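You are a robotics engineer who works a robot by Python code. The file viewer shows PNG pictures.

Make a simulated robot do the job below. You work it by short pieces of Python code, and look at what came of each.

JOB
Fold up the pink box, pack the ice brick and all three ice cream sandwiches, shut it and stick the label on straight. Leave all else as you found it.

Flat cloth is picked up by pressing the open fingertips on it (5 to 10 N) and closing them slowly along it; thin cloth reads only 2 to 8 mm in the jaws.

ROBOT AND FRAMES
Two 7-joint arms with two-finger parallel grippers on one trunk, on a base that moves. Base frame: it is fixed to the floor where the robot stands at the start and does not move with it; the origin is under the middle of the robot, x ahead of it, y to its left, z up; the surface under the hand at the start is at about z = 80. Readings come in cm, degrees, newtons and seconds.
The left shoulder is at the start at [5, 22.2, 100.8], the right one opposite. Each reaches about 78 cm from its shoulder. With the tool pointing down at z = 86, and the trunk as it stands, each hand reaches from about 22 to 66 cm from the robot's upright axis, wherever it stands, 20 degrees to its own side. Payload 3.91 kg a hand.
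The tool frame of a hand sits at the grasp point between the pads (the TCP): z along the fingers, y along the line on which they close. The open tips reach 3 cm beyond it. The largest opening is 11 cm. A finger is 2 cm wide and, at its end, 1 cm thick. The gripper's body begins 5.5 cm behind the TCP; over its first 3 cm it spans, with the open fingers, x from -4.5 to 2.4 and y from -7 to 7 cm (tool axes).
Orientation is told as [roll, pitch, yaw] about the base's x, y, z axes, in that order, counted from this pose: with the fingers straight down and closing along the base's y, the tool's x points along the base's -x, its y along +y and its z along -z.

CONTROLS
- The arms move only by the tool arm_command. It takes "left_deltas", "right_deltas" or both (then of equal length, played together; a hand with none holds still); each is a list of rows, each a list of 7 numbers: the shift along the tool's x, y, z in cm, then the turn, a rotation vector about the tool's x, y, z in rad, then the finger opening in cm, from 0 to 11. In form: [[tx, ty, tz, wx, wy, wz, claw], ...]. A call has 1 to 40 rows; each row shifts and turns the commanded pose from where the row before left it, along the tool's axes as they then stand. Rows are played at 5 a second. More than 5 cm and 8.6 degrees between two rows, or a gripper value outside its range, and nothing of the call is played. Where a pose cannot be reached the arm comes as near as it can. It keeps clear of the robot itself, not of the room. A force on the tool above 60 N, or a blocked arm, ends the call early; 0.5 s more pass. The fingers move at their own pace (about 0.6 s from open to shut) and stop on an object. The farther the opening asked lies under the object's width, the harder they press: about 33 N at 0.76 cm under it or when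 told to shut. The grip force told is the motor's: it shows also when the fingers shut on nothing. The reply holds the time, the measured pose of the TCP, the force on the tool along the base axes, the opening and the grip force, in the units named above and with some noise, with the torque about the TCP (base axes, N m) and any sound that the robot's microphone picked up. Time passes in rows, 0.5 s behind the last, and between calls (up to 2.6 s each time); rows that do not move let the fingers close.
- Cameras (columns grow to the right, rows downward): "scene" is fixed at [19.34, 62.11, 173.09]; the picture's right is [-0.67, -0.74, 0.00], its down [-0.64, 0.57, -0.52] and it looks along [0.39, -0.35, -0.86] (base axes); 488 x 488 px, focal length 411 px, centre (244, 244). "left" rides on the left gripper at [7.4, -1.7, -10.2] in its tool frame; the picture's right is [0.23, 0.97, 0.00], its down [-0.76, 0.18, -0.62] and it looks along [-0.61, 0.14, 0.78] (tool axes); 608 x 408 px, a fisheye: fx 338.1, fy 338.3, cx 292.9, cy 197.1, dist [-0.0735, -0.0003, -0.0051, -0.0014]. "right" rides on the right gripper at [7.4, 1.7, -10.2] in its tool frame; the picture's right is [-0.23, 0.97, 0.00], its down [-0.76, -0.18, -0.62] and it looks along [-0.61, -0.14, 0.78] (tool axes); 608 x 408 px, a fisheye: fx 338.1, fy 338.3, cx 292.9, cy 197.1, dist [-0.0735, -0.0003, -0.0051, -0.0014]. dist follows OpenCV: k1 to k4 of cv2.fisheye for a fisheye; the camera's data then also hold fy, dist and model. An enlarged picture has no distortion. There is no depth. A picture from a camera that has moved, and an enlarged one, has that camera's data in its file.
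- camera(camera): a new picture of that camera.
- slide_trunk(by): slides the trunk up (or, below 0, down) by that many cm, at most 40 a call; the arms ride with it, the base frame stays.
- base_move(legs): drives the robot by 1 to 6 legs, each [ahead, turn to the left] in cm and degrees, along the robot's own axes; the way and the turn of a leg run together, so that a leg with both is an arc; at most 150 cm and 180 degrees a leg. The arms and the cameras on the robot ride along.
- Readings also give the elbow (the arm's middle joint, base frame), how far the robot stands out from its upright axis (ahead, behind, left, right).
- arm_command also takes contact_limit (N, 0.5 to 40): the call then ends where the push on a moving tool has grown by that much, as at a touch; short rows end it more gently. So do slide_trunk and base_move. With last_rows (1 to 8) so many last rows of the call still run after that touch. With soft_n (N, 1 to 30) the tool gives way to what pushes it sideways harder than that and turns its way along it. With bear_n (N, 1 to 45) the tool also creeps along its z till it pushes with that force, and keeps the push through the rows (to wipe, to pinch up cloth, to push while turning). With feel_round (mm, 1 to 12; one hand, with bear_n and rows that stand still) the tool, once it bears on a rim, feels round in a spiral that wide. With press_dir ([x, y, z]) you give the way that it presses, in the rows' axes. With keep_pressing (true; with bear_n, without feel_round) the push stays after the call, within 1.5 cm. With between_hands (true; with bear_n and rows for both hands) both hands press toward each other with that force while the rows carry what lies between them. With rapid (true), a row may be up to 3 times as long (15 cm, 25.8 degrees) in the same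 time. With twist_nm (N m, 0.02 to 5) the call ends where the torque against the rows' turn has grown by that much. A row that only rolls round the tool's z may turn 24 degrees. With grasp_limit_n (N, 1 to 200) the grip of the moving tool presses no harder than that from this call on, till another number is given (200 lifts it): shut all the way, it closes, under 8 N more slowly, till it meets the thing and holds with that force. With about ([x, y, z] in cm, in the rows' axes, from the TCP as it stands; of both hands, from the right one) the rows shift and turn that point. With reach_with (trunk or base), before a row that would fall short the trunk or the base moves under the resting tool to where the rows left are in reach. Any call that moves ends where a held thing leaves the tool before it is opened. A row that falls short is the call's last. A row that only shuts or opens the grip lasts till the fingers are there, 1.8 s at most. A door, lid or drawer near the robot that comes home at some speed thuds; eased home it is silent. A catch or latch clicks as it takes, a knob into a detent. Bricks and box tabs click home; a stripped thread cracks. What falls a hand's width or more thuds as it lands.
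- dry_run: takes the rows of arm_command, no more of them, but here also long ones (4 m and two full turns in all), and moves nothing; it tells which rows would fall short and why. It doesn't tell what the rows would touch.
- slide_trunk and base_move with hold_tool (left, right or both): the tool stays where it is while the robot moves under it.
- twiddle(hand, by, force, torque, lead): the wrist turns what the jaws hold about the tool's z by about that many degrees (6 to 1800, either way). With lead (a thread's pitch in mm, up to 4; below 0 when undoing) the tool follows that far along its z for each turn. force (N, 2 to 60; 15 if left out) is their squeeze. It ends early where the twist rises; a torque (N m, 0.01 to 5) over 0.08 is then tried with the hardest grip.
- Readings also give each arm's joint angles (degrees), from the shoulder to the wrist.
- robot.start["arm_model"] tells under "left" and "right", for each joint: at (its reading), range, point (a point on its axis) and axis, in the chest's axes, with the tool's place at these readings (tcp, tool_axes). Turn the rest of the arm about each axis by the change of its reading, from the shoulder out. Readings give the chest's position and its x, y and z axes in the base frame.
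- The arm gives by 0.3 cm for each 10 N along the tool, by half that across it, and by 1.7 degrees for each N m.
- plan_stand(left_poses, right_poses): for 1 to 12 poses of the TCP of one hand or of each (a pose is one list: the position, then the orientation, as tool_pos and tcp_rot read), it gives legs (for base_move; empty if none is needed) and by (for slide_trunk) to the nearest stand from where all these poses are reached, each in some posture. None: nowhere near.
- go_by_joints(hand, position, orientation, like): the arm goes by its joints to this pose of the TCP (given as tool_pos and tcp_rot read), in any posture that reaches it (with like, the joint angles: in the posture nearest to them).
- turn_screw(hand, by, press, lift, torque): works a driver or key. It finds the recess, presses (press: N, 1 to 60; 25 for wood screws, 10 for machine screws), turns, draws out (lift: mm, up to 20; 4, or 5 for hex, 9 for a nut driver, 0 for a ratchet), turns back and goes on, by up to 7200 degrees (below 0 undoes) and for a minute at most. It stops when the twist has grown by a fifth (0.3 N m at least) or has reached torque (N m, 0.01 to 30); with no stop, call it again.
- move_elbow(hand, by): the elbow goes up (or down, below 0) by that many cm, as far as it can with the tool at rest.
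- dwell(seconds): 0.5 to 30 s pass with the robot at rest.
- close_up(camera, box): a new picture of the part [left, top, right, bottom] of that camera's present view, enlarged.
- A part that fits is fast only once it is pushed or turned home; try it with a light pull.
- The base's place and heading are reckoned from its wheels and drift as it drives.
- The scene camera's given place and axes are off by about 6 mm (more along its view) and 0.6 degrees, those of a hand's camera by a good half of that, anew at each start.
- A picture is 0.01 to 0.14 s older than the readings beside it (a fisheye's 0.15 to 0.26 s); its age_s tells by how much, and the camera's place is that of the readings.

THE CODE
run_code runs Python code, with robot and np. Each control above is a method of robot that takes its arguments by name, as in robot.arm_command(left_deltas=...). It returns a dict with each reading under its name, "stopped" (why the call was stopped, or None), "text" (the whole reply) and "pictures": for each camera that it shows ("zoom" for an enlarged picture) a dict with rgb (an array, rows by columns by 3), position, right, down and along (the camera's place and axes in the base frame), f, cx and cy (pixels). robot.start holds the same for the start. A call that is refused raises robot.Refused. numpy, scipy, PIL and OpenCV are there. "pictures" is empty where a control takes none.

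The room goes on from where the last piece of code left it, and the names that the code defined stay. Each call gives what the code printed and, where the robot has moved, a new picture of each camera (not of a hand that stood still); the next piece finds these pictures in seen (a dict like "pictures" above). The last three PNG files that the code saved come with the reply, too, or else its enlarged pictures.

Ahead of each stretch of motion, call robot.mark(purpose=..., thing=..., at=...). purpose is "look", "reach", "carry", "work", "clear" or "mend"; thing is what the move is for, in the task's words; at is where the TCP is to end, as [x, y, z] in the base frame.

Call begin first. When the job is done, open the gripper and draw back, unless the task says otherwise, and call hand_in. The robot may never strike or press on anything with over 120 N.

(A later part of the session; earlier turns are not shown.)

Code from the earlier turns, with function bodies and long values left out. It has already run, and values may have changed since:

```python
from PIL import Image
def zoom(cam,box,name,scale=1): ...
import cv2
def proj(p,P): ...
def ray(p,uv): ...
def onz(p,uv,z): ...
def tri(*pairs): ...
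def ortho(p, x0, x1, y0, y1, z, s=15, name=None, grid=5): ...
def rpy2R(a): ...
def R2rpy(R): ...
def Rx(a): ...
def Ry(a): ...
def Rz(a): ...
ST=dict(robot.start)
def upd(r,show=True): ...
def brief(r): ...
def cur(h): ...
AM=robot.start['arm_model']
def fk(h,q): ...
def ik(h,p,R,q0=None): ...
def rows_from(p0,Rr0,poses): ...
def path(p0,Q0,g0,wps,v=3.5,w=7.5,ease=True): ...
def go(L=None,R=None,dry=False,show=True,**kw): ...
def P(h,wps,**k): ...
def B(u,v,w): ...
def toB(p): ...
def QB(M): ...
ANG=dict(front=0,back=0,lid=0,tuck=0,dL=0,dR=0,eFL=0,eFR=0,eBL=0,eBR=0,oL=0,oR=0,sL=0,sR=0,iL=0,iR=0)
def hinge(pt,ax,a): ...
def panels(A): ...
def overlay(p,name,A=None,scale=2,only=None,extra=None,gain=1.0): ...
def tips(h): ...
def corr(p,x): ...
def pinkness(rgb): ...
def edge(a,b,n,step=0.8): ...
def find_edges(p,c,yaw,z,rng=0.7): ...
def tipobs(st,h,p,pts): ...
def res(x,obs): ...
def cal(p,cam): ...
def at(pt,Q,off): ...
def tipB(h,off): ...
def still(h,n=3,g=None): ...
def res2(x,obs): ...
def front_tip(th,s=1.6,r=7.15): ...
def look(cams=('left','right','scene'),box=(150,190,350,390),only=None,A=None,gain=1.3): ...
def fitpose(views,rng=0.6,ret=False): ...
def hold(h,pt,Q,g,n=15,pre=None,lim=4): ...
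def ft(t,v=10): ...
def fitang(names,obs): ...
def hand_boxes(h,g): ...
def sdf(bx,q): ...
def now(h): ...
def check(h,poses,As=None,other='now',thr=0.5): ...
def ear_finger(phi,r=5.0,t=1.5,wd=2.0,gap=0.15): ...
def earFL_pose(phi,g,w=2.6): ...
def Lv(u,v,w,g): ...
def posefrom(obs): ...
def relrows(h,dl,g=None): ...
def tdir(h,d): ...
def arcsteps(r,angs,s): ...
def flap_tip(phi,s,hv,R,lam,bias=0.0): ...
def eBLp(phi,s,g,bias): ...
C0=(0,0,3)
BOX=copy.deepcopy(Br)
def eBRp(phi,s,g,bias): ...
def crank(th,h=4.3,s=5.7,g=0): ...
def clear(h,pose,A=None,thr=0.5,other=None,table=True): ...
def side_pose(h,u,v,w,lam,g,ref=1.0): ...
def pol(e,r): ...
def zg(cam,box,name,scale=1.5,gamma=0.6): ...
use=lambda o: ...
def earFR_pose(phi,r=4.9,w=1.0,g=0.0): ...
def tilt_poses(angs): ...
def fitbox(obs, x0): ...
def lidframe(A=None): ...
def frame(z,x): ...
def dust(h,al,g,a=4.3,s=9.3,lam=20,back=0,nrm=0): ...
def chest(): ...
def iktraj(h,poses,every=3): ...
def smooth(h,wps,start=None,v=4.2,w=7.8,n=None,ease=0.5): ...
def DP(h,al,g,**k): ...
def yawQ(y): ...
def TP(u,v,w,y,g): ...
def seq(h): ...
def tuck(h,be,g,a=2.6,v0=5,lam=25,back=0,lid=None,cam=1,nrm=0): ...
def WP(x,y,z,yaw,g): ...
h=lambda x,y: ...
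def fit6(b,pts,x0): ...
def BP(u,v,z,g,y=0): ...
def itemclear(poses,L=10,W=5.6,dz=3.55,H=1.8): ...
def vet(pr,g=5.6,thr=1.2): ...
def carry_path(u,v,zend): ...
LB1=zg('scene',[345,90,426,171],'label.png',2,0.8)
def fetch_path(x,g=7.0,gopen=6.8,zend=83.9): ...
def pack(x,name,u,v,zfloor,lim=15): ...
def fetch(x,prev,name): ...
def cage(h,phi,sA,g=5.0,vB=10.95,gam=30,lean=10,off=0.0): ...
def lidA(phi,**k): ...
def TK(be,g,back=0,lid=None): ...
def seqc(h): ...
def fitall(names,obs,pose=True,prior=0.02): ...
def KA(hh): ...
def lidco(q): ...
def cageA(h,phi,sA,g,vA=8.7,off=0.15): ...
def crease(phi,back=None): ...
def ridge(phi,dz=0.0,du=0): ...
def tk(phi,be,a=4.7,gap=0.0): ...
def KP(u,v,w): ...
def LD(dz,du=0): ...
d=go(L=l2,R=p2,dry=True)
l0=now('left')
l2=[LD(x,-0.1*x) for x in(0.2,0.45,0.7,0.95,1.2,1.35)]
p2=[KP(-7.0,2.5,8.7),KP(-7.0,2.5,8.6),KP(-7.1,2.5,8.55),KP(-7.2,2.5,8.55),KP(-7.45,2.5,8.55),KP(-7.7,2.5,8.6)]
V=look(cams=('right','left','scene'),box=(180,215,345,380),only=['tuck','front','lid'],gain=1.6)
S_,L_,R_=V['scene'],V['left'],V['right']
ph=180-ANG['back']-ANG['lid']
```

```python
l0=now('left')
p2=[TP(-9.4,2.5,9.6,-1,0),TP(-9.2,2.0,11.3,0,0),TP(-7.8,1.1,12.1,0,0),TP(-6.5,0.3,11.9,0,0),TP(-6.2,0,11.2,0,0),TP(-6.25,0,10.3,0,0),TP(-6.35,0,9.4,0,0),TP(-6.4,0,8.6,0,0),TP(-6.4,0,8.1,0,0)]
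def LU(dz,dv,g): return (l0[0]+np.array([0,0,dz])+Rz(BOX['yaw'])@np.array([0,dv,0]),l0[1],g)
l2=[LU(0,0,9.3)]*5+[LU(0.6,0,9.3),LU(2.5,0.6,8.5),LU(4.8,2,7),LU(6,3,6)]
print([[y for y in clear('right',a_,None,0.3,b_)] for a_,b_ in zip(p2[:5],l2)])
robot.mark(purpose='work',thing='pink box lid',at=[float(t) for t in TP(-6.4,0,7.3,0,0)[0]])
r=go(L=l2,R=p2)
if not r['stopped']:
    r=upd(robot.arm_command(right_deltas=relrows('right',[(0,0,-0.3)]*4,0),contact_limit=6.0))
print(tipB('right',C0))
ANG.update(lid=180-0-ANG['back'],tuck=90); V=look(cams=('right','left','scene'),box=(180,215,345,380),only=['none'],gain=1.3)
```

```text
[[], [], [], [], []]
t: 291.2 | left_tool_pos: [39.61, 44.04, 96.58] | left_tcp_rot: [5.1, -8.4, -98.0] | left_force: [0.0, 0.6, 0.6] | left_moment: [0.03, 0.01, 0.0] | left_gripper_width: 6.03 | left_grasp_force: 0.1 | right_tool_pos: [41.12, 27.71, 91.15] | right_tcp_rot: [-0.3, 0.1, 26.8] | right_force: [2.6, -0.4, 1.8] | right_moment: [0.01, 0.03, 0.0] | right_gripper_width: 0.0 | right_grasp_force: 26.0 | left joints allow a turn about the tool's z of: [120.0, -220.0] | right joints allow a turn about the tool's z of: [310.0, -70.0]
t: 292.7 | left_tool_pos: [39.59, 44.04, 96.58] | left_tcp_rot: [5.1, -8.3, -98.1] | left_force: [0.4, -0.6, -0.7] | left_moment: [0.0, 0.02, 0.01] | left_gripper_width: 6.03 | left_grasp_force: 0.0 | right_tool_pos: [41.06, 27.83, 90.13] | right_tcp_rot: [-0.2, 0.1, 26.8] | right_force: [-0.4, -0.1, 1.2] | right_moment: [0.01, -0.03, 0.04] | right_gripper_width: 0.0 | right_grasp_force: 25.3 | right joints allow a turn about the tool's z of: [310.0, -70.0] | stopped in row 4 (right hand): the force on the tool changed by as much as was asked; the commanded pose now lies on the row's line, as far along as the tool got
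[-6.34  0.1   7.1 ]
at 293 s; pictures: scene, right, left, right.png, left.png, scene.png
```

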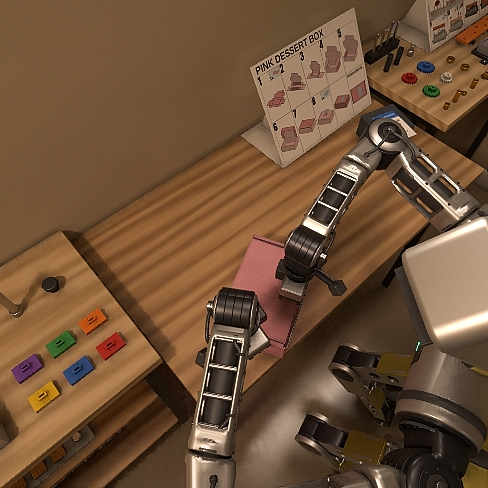

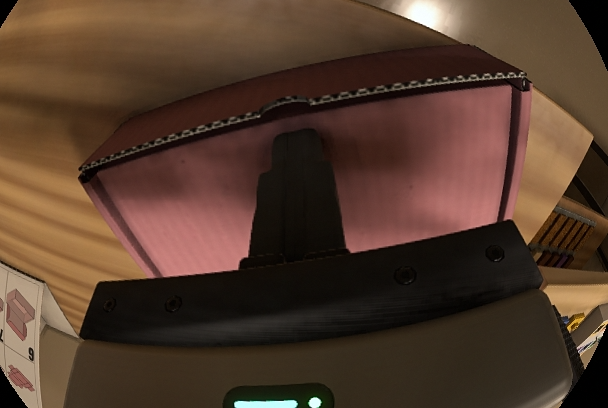

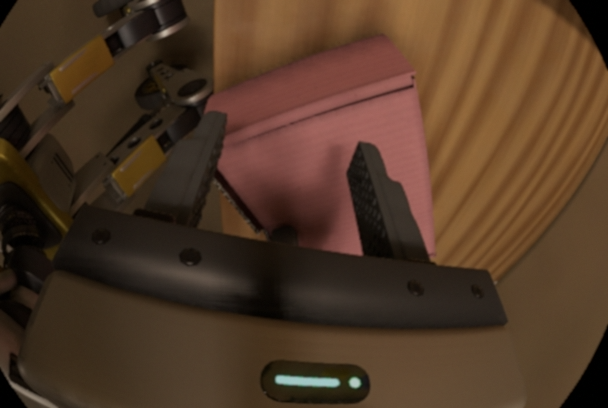

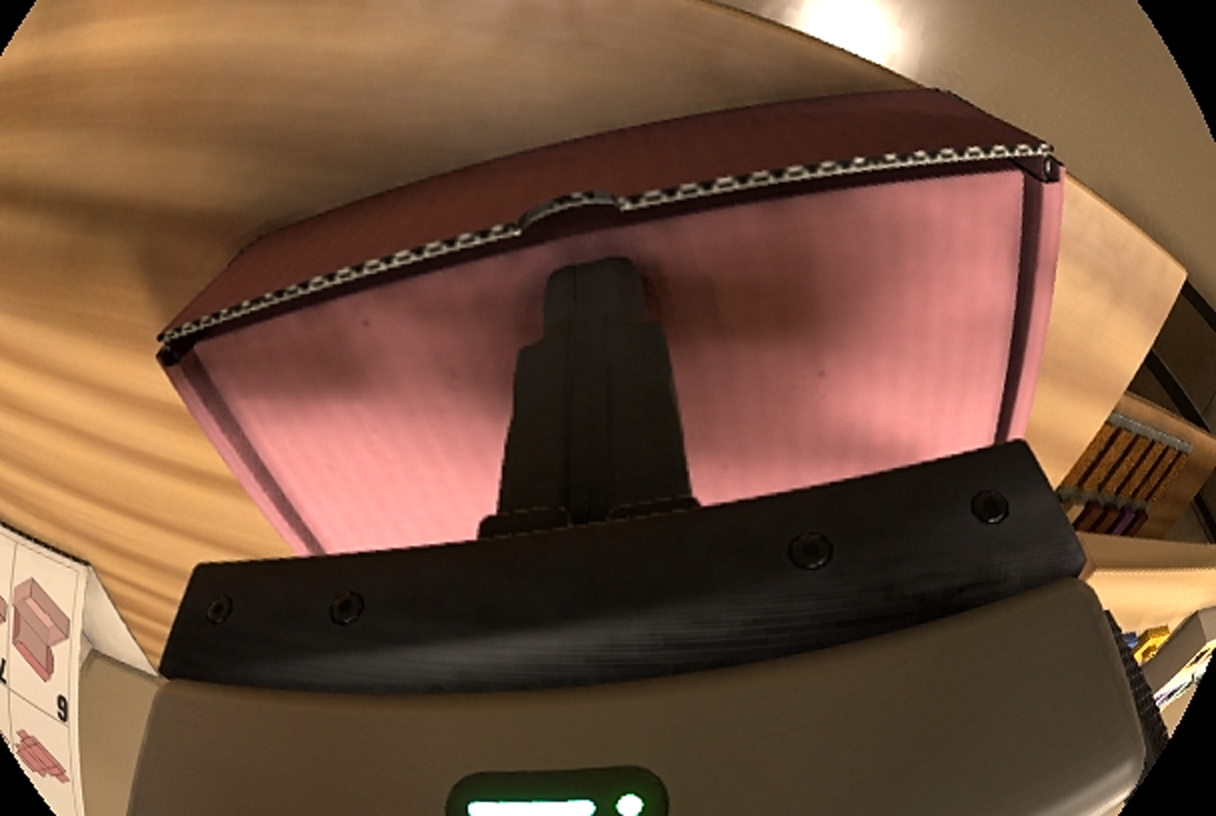

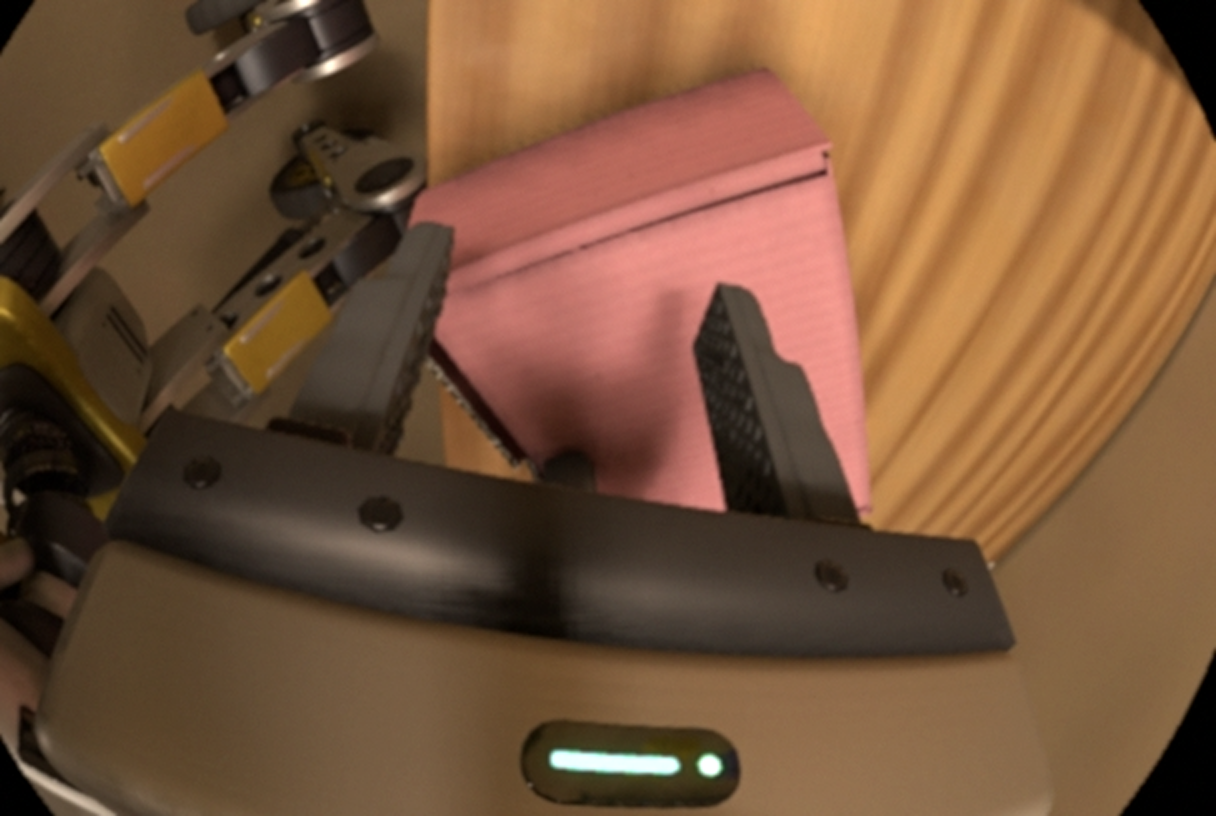

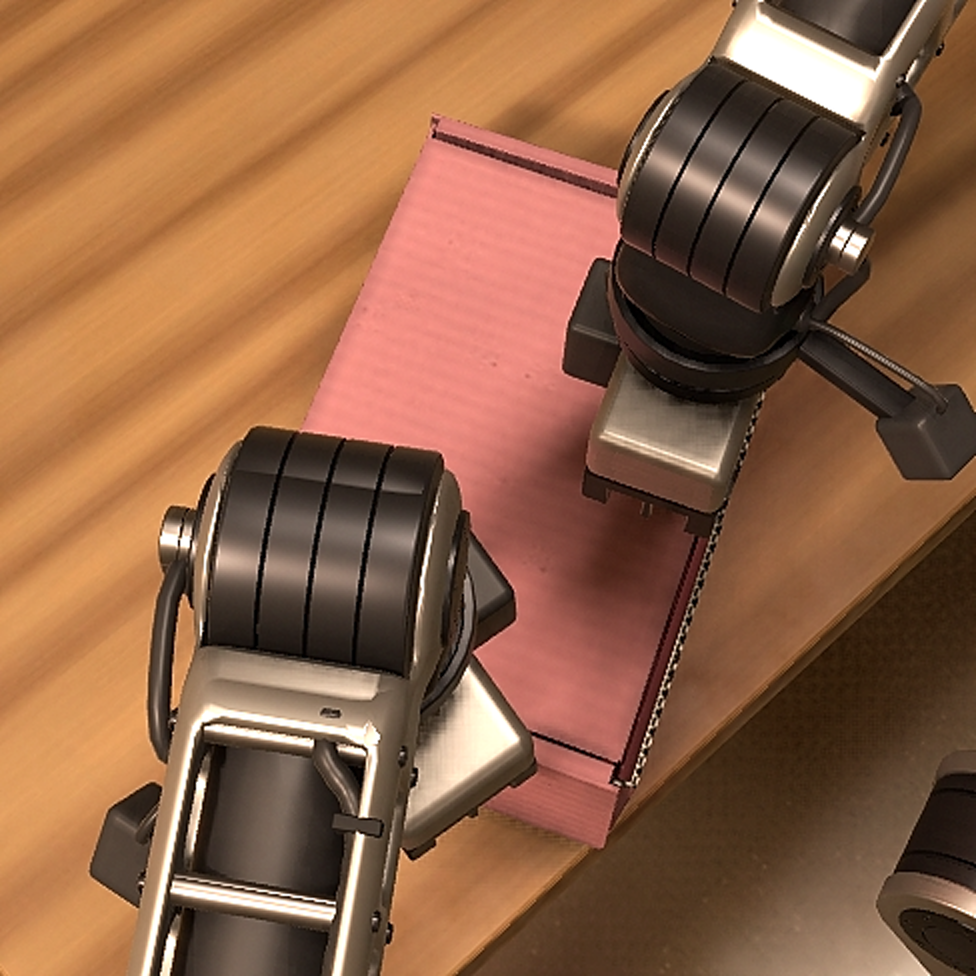

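```python
c=zg('scene',[325,62,375,112],'card.png',2,0.8)
print(ST['text'])
```

```text
t: 292.7
left_tool_pos: [39.59, 44.04, 96.58]
left_tcp_rot: [5.1, -8.3, -98.1]
left_force: [0.4, -0.6, -0.7]
left_moment: [0.0, 0.02, 0.01]
left_gripper_width: 6.03
left_grasp_force: 0.0
left_joint angles: [100.2, 44.5, -82.2, 112.4, 105.1, -91.4, -45.9]
left_elbow: [19.2, 67.81, 109.34]
right_tool_pos: [41.06, 27.83, 90.13]
right_tcp_rot: [-0.2, 0.1, 26.8]
right_force: [-0.4, -0.1, 1.2]
right_moment: [0.01, -0.03, 0.04]
right_gripper_width: 0.0
right_grasp_force: 25.3
right_joint angles: [103.7, 22.1, -96.6, 111.1, -78.6, 84.4, -101.2]
right_elbow: [46.78, -0.28, 111.74]
right joints allow a turn about the tool's z of: [310.0, -70.0]
trunk travel left (down, up): [-29.5, 18.8]
robot x, y, heading: [6.03, 19.9, 18.0]
stands out: [45.2, 29.3, 47.9, 37.2]
chest position: [6.12, 19.79, 105.18]
chest axes: [[0.9511, 0.309, 0.0001], [-0.309, 0.9511, 0.0], [-0.0001, 0.0, 1.0]]
stopped in row 4 (right hand): the force on the tool changed by as much as was asked; the commanded pose now lies on the row's line, as far along as the tool got
at 293 s; pictures: card.png
```

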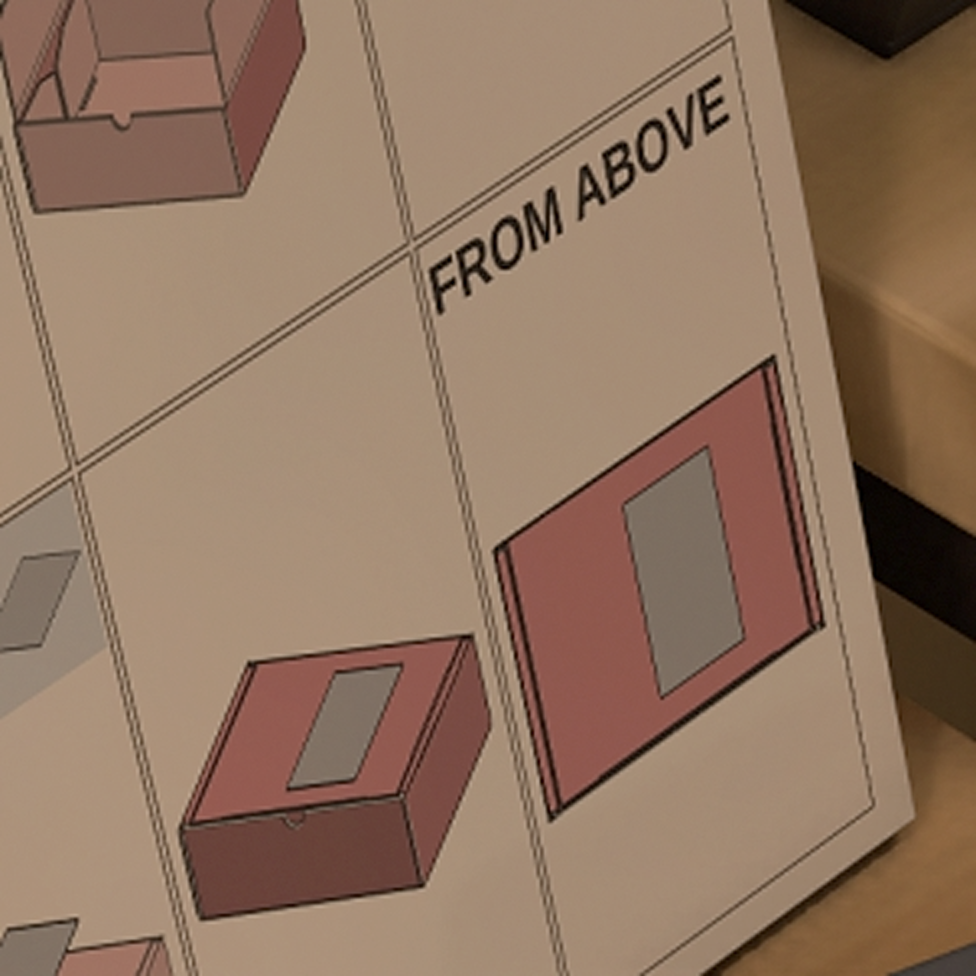

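```python
Hm=cv2.getPerspectiveTransform(np.float32([[495,549],[775,356],[824,627],[551,820]]),np.float32([[8.15,12.3],[8.15,-12.3],[-8.15,-12.3],[-8.15,12.3]]))
q=cv2.perspectiveTransform(np.float32([[[623,507],[709,445],[746,637],[661,699]]]),Hm)[0]; print(q,q.mean(0))
Hm2=cv2.getPerspectiveTransform(np.float32([[248,663],[472,635],[406,795],[181,827]]),np.float32([[8.15,12.3],[8.15,-12.3],[-8.15,-12.3],[-8.15,12.3]]))
q2=cv2.perspectiveTransform(np.float32([[[336,673],[404,664],[355,780],[287,789]]]),Hm2)[0]; print(q2,q2.mean(0))
im=cv2.resize(c['rgb'],None,fx=2,fy=2,interpolation=cv2.INTER_CUBIC)
T=np.array([[0,-30,450],[-30,0,330],[0,0,1.]]); Image.fromarray(cv2.warpPerspective(im,T@Hm,(900,660))).save('rect.png')
```

```text
[[ 5.75  1.85]
 [ 5.88 -5.79]
 [-5.71 -5.87]
 [-5.82  1.81]] [ 0.02 -2.  ]
[[ 5.93  1.79]
 [ 5.97 -5.69]
 [-5.75 -5.54]
 [-5.7   1.95]] [ 0.11 -1.87]
at 293 s; pictures: rect.png
```

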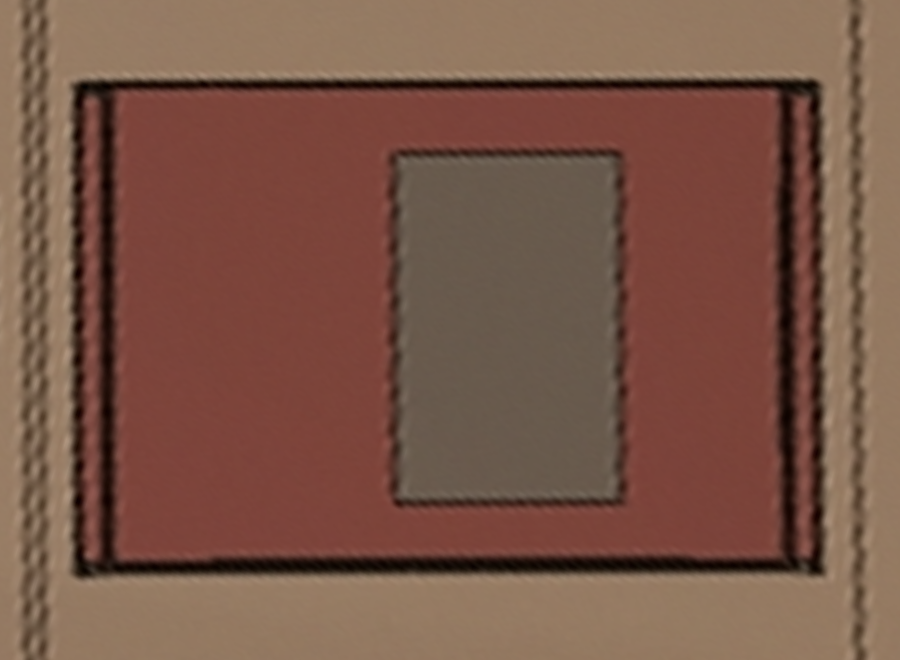

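```python
zl=87.0
cs=[onz(LB1,h(*p),zl) for p in((612,636),(330,338),(576,245),(865,533))]; pl_=[onz(LB1,h(*p),zl-0.1) for p in((509,590),(838,455))]
ax=(cs[1]-cs[0]+cs[2]-cs[3])/2; LLEN=np.linalg.norm(ax); ax/=LLEN; LN=(cs[0]+cs[3])/2; LH=np.degrees(np.arctan2(ax[1],ax[0]))
print(np.round(cs,2),LLEN,LH,LN,[(p-LN)@ax for p in pl_])
def HQ(head,pitch,side=1):
    z=Rz(head)@np.array([np.cos(np.radians(pitch)),0,-np.sin(np.radians(pitch))]); x=Rz(head)@np.array([0,side,0.]); return np.c_[x,np.cross(z,x),z]
def HP(tip,head,pitch,g,side=1): Q=HQ(head,pitch,side); return (np.array(tip,float)-Q[:,2]*3,Q,g)
def interp(a,b,n): return path(*a,[(*b,n)])
for side in(1,-1):
    pick=HP(LN+ax*1.6,LH,0,3,side); print('side',side)
    tr=interp(now('right'),pick,8); q=iktraj('right',tr,2)
    for du,yw in((0,26.7),(8,20),(10,14)):
        c_=BOX['c']+Rz(23)@np.array([du,0,0]); place=HP(c_+Rz(yw)@np.array([-4.1,-2,8.8]),yw,10,0,side)
        cc,Rc=chest(); qq=q
        for p,Q,g in interp(pick,place,8): qq,e=ik('right',Rc.T@(p-cc),Rc.T@Q,qq)
        pts=fk('right',qq)[2]; print('  ',du,yw,qq.round(0),round(e,2),'wrist in chest',pts[5].round(0),'elbow',(Rc@pts[3]+cc).round(0))
```

```text
[[ 55.62 -28.6   87.  ]
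 [ 66.68 -31.62  87.  ]
 [ 64.72 -38.96  87.  ]
 [ 53.69 -35.98  87.  ]] 11.446252571952874 -15.19523569234702 [ 54.66 -32.29  87.  ] [np.float64(2.376856084241024), np.float64(2.5434930277929553)]
side 1
0 [104.  43. -98. 131. -93.  78. -88.] 0.0 elbow [ 45. -11. 111.]
1 [ 116.   64. -114.  142. -104.   67.  -83.] 1.35 elbow [ 39. -20. 111.]
2 [ 134.   93. -136.  142. -110.   60.  -98.] 4.03 elbow [ 28. -28. 104.]
3 [ 136.  132. -132.  142. -115.   59. -121.] 3.43 elbow [ 13. -26.  91.]
4 [ 124.  145. -126.  142. -124.   38. -115.] 0.48 elbow [  5. -23.  91.]
6 [ 119.  145. -127.  121. -162.    7.  -59.] 0.73 elbow [  5. -23.  93.]
7 [ 130.  145. -127.  107. -162.    4.  -51.] 1.83 elbow [  7. -23.  89.]
   0 26.7 [ -42.  -21.  -24.  142. -162.   23. -138.] 3.94 wrist in chest [ 16. -11. -17.] elbow [-2.  6. 84.]
   8 20 [ 113.   -1. -137.  129. -159.  102.   57.] 0.0 wrist in chest [ 24.  -5. -13.] elbow [ 44.  11. 115.]
   10 14 [ 107.    0. -131.  122. -157.  104.   50.] 0.0 wrist in chest [ 26.  -2. -13.] elbow [ 45.  10. 113.]
side -1
0 [ 108.   31. -101.  123.  -85.   90. -104.] 0.0 elbow [ 46.  -5. 113.]
2 [ 117.   52. -120.  142. -108.   98. -116.] 0.81 elbow [ 42. -15. 113.]
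3 [ 119.   65. -130.  142. -126.  101. -131.] 3.49 elbow [ 38. -21. 111.]
4 [ 123.   90. -143.  142. -159.   94. -155.] 4.38 elbow [ 29. -28. 104.]
5 [  80.  116.  -98.  142. -162.   65. -170.] 4.23 elbow [ 16. -30. 107.]
6 [  67.  123.  -89.  131. -162.   44. -170.] 7.74 elbow [ 13. -29. 111.]
7 [  63.  124.  -89.  115. -162.   23. -170.] 11.5 elbow [ 13. -28. 112.]
   0 26.7 [ -64.  145.   53.  142. -162.   71. -153.] 9.93 wrist in chest [ 25. -13.  -4.] elbow [ 45.  -8. 115.]
   8 20 [ -64.  145.   54.  140. -162.   75. -151.] 8.92 wrist in chest [ 26. -13.  -4.] elbow [ 45.  -8. 115.]
   10 14 [ -64.  145.   54.  137. -162.   74. -150.] 10.33 wrist in chest [ 28. -13.  -4.] elbow [ 45.  -8. 115.]
at 293 s; pictures: none, as the robot has not moved
```

```python
rng=np.random.default_rng(0)
RG=np.array(AM['right']['range'])
def margin(q): return np.minimum(q-RG[:,0],RG[:,1]-q).min()
def sols(pose,cc,Rc,n=60,h_='right'):
    out=[]
    for i in range(n):
        q0=np.array([rng.uniform(20,120),rng.uniform(0,90),rng.uniform(-130,-10),100,rng.uniform(-150,150),rng.uniform(-90,90),rng.uniform(-150,150)])
        q,e=ik(h_,Rc.T@(pose[0]-cc),Rc.T@pose[1],q0)
        if e<0.05 and margin(q)>6:
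            el=Rc@fk(h_,q)[2][3]+cc
            if not any(abs(q-o[0]).max()<18 for o in out): out.append((q,el))
    return sorted(out,key=lambda o:(o[0][5]>0,o[1][2]))
cc,Rc=chest()
for side in(1,-1):
    print('pick side',side)
    for q,el in sols(HP(LN+ax*1.6,LH,0,3,side),cc,Rc): print('   ',q.round(0),el.round(0))
    du,yw=9,18; c_=BOX['c']+Rz(23)@np.array([du,0,0]); place=HP(c_+Rz(yw)@np.array([-4.1,-2,8.8]),yw,9,0,side)
    print('place side',side)
    for q,el in sols(place,cc,Rc): print('   ',q.round(0),el.round(0))
```

```text
pick side 1
    [ 15.   4.  84. 110.  59. -61.  28.] [27. -1. 77.]
    [-13.  12.  66. 110.  67. -34.  47.] [15. -9. 77.]
    [-40.  27.  53. 110.  34.  -8. 102.] [  7. -19.  85.]
    [  87.  121. -126.  110.  -65.  -44. -120.] [ 12. -29. 105.]
    [  62.  115. -115.  110.  -61.  -56. -112.] [ 17. -29. 109.]
    [  29.  111.  -94.  110.  -56.  -68. -104.] [ 22. -28. 113.]
    [  8. 112. -79. 110. -52. -74. -99.] [ 26. -27. 114.]
    [  15.    4.   84.  110. -121.   61. -151.] [26. -1. 77.]
    [-47.  32.  51. 110. 151.   7.  -8.] [  7. -21.  88.]
    [-51.  34.  50. 110. 132.  10.  13.] [  7. -22.  89.]
    [ 113.  135. -132.  110.  113.   24.   45.] [  8. -26.  96.]
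    [  93.  124. -129.  110.  114.   40.   58.] [ 11. -29. 103.]
    [  72.  117. -120.  110.  117.   52.   66.] [ 15. -29. 108.]
    [  44.  112. -103.  110.  122.   63.   73.] [ 20. -29. 112.]
place side 1
    [  5.  -0. -44. 126. -49. -65. 129.] [21.  3. 76.]
    [ 24.  14. -60. 126. -42. -83. 147.] [32. -1. 79.]
    [ 44.  22. -78. 126. -32. -96. 164.] [40. -2. 85.]
    [  78.   20. -109.  126.   -9. -107. -165.] [47.  1. 99.]
    [ 101.    8. -128.  126.   12. -107. -138.] [ 46.   7. 110.]
    [ 116.   -8. -141.  126.   27.  -99. -116.] [ 42.  13. 117.]
    [  3.  -2. -43. 126. 131.  63. -53.] [20.  3. 76.]
    [ 29.  17. -64. 126. 140.  86. -29.] [34. -2. 80.]
    [ 48.  22. -81. 126. 150.  97. -13.] [41. -2. 86.]
    [ 113.   -3. -138.  126. -157.  102.   58.] [ 43.  12. 115.]
pick side -1
    [ -18.   14.   64.  110.   67.  -29. -129.] [ 13. -11.  78.]
    [-48.  32.  51. 110. -30.  -7.  -7.] [  7. -21.  88.]
    [-51.  34.  50. 110. -49. -10.  15.] [  7. -22.  89.]
    [ 116.  137. -132.  110.  -66.  -22.   42.] [  7. -26.  95.]
    [  84.  120. -125.  110.  -65.  -46.   61.] [ 13. -29. 105.]
    [  63.  115. -115.  110.  -61.  -56.   68.] [ 17. -29. 109.]
    [ 31. 111. -95. 110. -56. -67.  76.] [ 22. -28. 113.]
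    [  0. 112. -74. 110. -50. -77.  83.] [ 27. -27. 115.]
    [   6.    6.   78.  110. -118.   53.   34.] [23. -3. 76.]
    [  37.    5.   99.  110. -131.   79.   15.] [36.  1. 81.]
    [  77.  118. -122.  110.  116.   49. -116.] [ 14. -29. 107.]
    [  51.  113. -108.  110.  121.   61. -109.] [ 19. -29. 111.]
    [  20.  111.  -88.  110.  126.   71. -102.] [ 24. -28. 114.]
place side -1
    [ -2.  -8. -39. 126. -50. -56. -60.] [16.  6. 76.]
    [ 14.   8. -52. 126. -46. -75. -42.] [27.  0. 77.]
    [ 40.  21. -75. 126. -34. -93. -20.] [38. -2. 84.]
    [  75.   21. -105.  126.  -12. -107.   11.] [46.  0. 97.]
    [  93.   13. -122.  126.    4. -108.   32.] [ 47.   4. 106.]
    [ 117.   -8. -141.  126.   28.  -99.   64.] [ 42.  14. 117.]
    [  1.  -4. -42. 126. 130.  61. 125.] [19.  4. 76.]
    [ 34.  19. -69. 126. 143.  90. 156.] [36. -2. 82.]
at 293 s; pictures: none, as the robot has not moved
```

```python
p2=smooth('right',[TP(-6.4,0,8.3,0,0.6),TP(-8.8,0,9.6,0,4),TP(-11,0,8.3,0,7),TP(-11,0,5,0,8),TP(-10.4,0,4,0,8)],v=2.2)
print(len(p2),[x for x in [clear('right',a_,None,0.6,now('left')) for a_ in p2[1:]] if x])
robot.mark(purpose='reach',thing='pink box',at=[float(t) for t in p2[-1][0]])
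r=go(R=p2)
V=look(box=(180,215,345,380),only=['lid','front','base'],gain=1.3)
```

```text
5 []
t: 294.3 | left_tool_pos: [39.6, 44.04, 96.59] | left_tcp_rot: [5.1, -8.3, -98.1] | left_force: [0.7, -0.7, 1.1] | left_moment: [0.04, 0.02, -0.03] | left_gripper_width: 6.03 | left_grasp_force: 0.0 | right_tool_pos: [37.39, 25.74, 87.15] | right_tcp_rot: [-0.2, -0.2, 26.8] | right_force: [-0.7, 0.5, 0.7] | right_moment: [0.01, 0.02, 0.03] | right_gripper_width: 8.01 | right_grasp_force: 0.1 | right joints allow a turn about the tool's z of: [310.0, -80.0]
at 294 s; pictures: scene, right, left.png, right.png, scene.png
```

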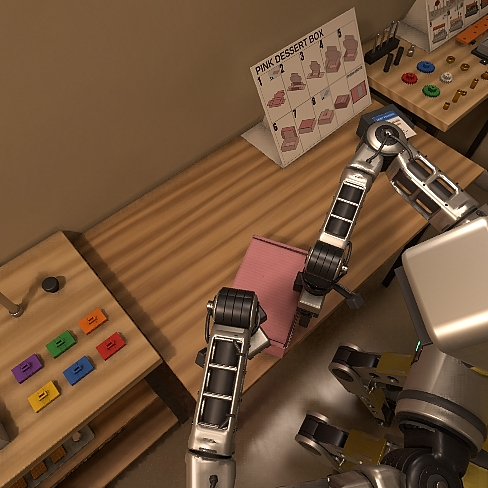

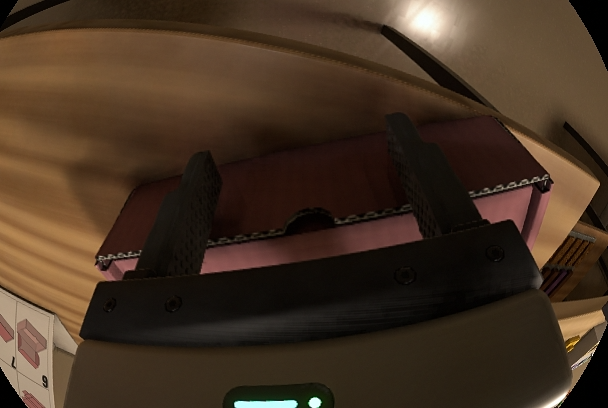

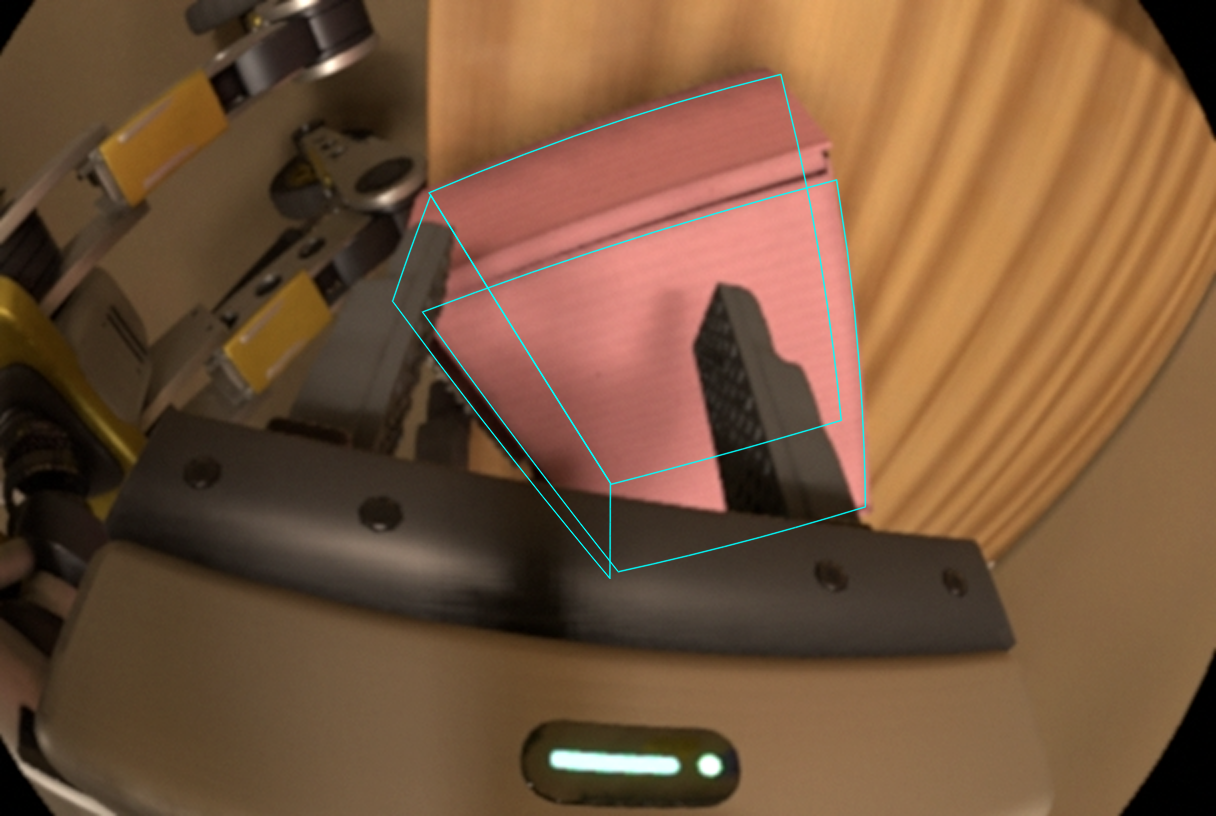

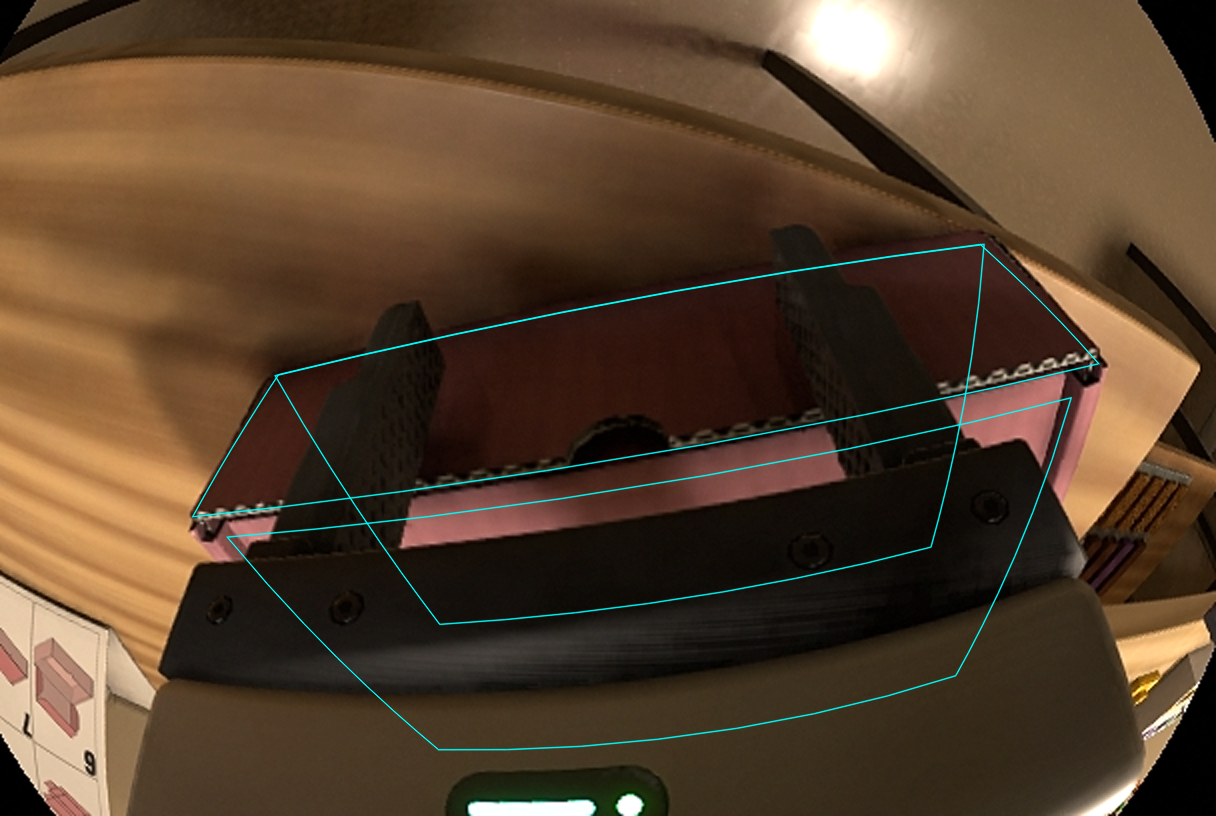

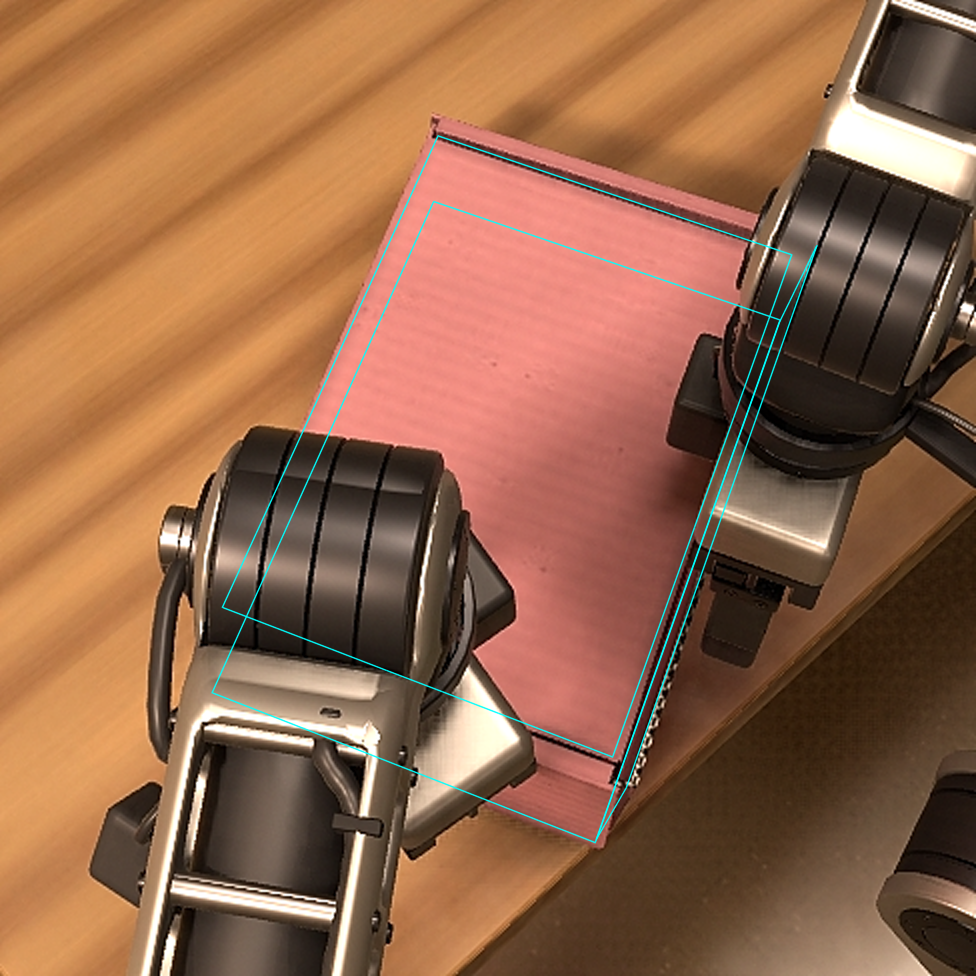

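```python
c0=BOX['c'].copy(); y0=BOX['yaw']; poses=[]; cc_=c0.copy(); yy=y0; 
steps=[0.4,0.9,1.2,1.3,1.3,1.2,1.0,0.6,0.2]
p2=[TP(-9.85,0,4,0,8)]; boxes=[(c0.copy(),y0)]
for s_ in steps:
    dy=-11*s_/sum(steps); cc_=cc_+Rz(yy+dy/2)@np.array([s_,0,0]); yy+=dy
    BOX['c'],BOX['yaw']=cc_.copy(),yy; p2.append(TP(-9.7,0,4,0,8)); boxes.append((cc_.copy(),yy))
def LP(u,v,w,lean=25,g=0,psi=-90):
    Q=QB(Rx(-lean)@Rz(psi)); return (at((u,v,w),Q,C0),Q,g)
LWAIT=LP(4,12,17); l2=smooth('left',[LWAIT],n=len(p2),ease=0.3); print(len(l2),len(p2),LWAIT[0],BOX)
for (c_,y_),a_,b_ in zip(boxes,l2,p2):
    BOX['c'],BOX['yaw']=c_,y_; x=clear('left',a_,None,1.0,b_)
    if x: print(x)
d=go(L=l2,R=p2,dry=True)
if 'every row' in d['text']:
    robot.mark(purpose='work',thing='pink box',at=[float(t) for t in p2[-1][0]])
    r=go(L=l2,R=p2)
    V=look(box=(160,185,325,350),only=['lid','front','base'],gain=1.3)
```

```text
10 10 [54.58 47.35 99.75] {'c': array([54.31, 33.49, 80.03]), 'yaw': np.float64(15.67252896912362)}
dry: every row is in reach
t: 296.6 | left_tool_pos: [54.47, 47.35, 99.89] | left_tcp_rot: [0.0, -25.2, -74.4] | left_force: [-0.5, -0.1, 0.4] | left_moment: [0.0, -0.03, -0.01] | left_gripper_width: 0.0 | left_grasp_force: 25.8 | right_tool_pos: [45.02, 30.99, 87.05] | right_tcp_rot: [0.2, 0.2, 15.7] | right_force: [-0.6, -0.9, 0.9] | right_moment: [-0.01, 0.0, -0.01] | right_gripper_width: 8.01 | right_grasp_force: 0.0 | left joints allow a turn about the tool's z of: [120.0, -230.0] | right joints allow a turn about the tool's z of: [300.0, -70.0]
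at 297 s; pictures: scene, right, left, left.png, right.png, scene.png
```

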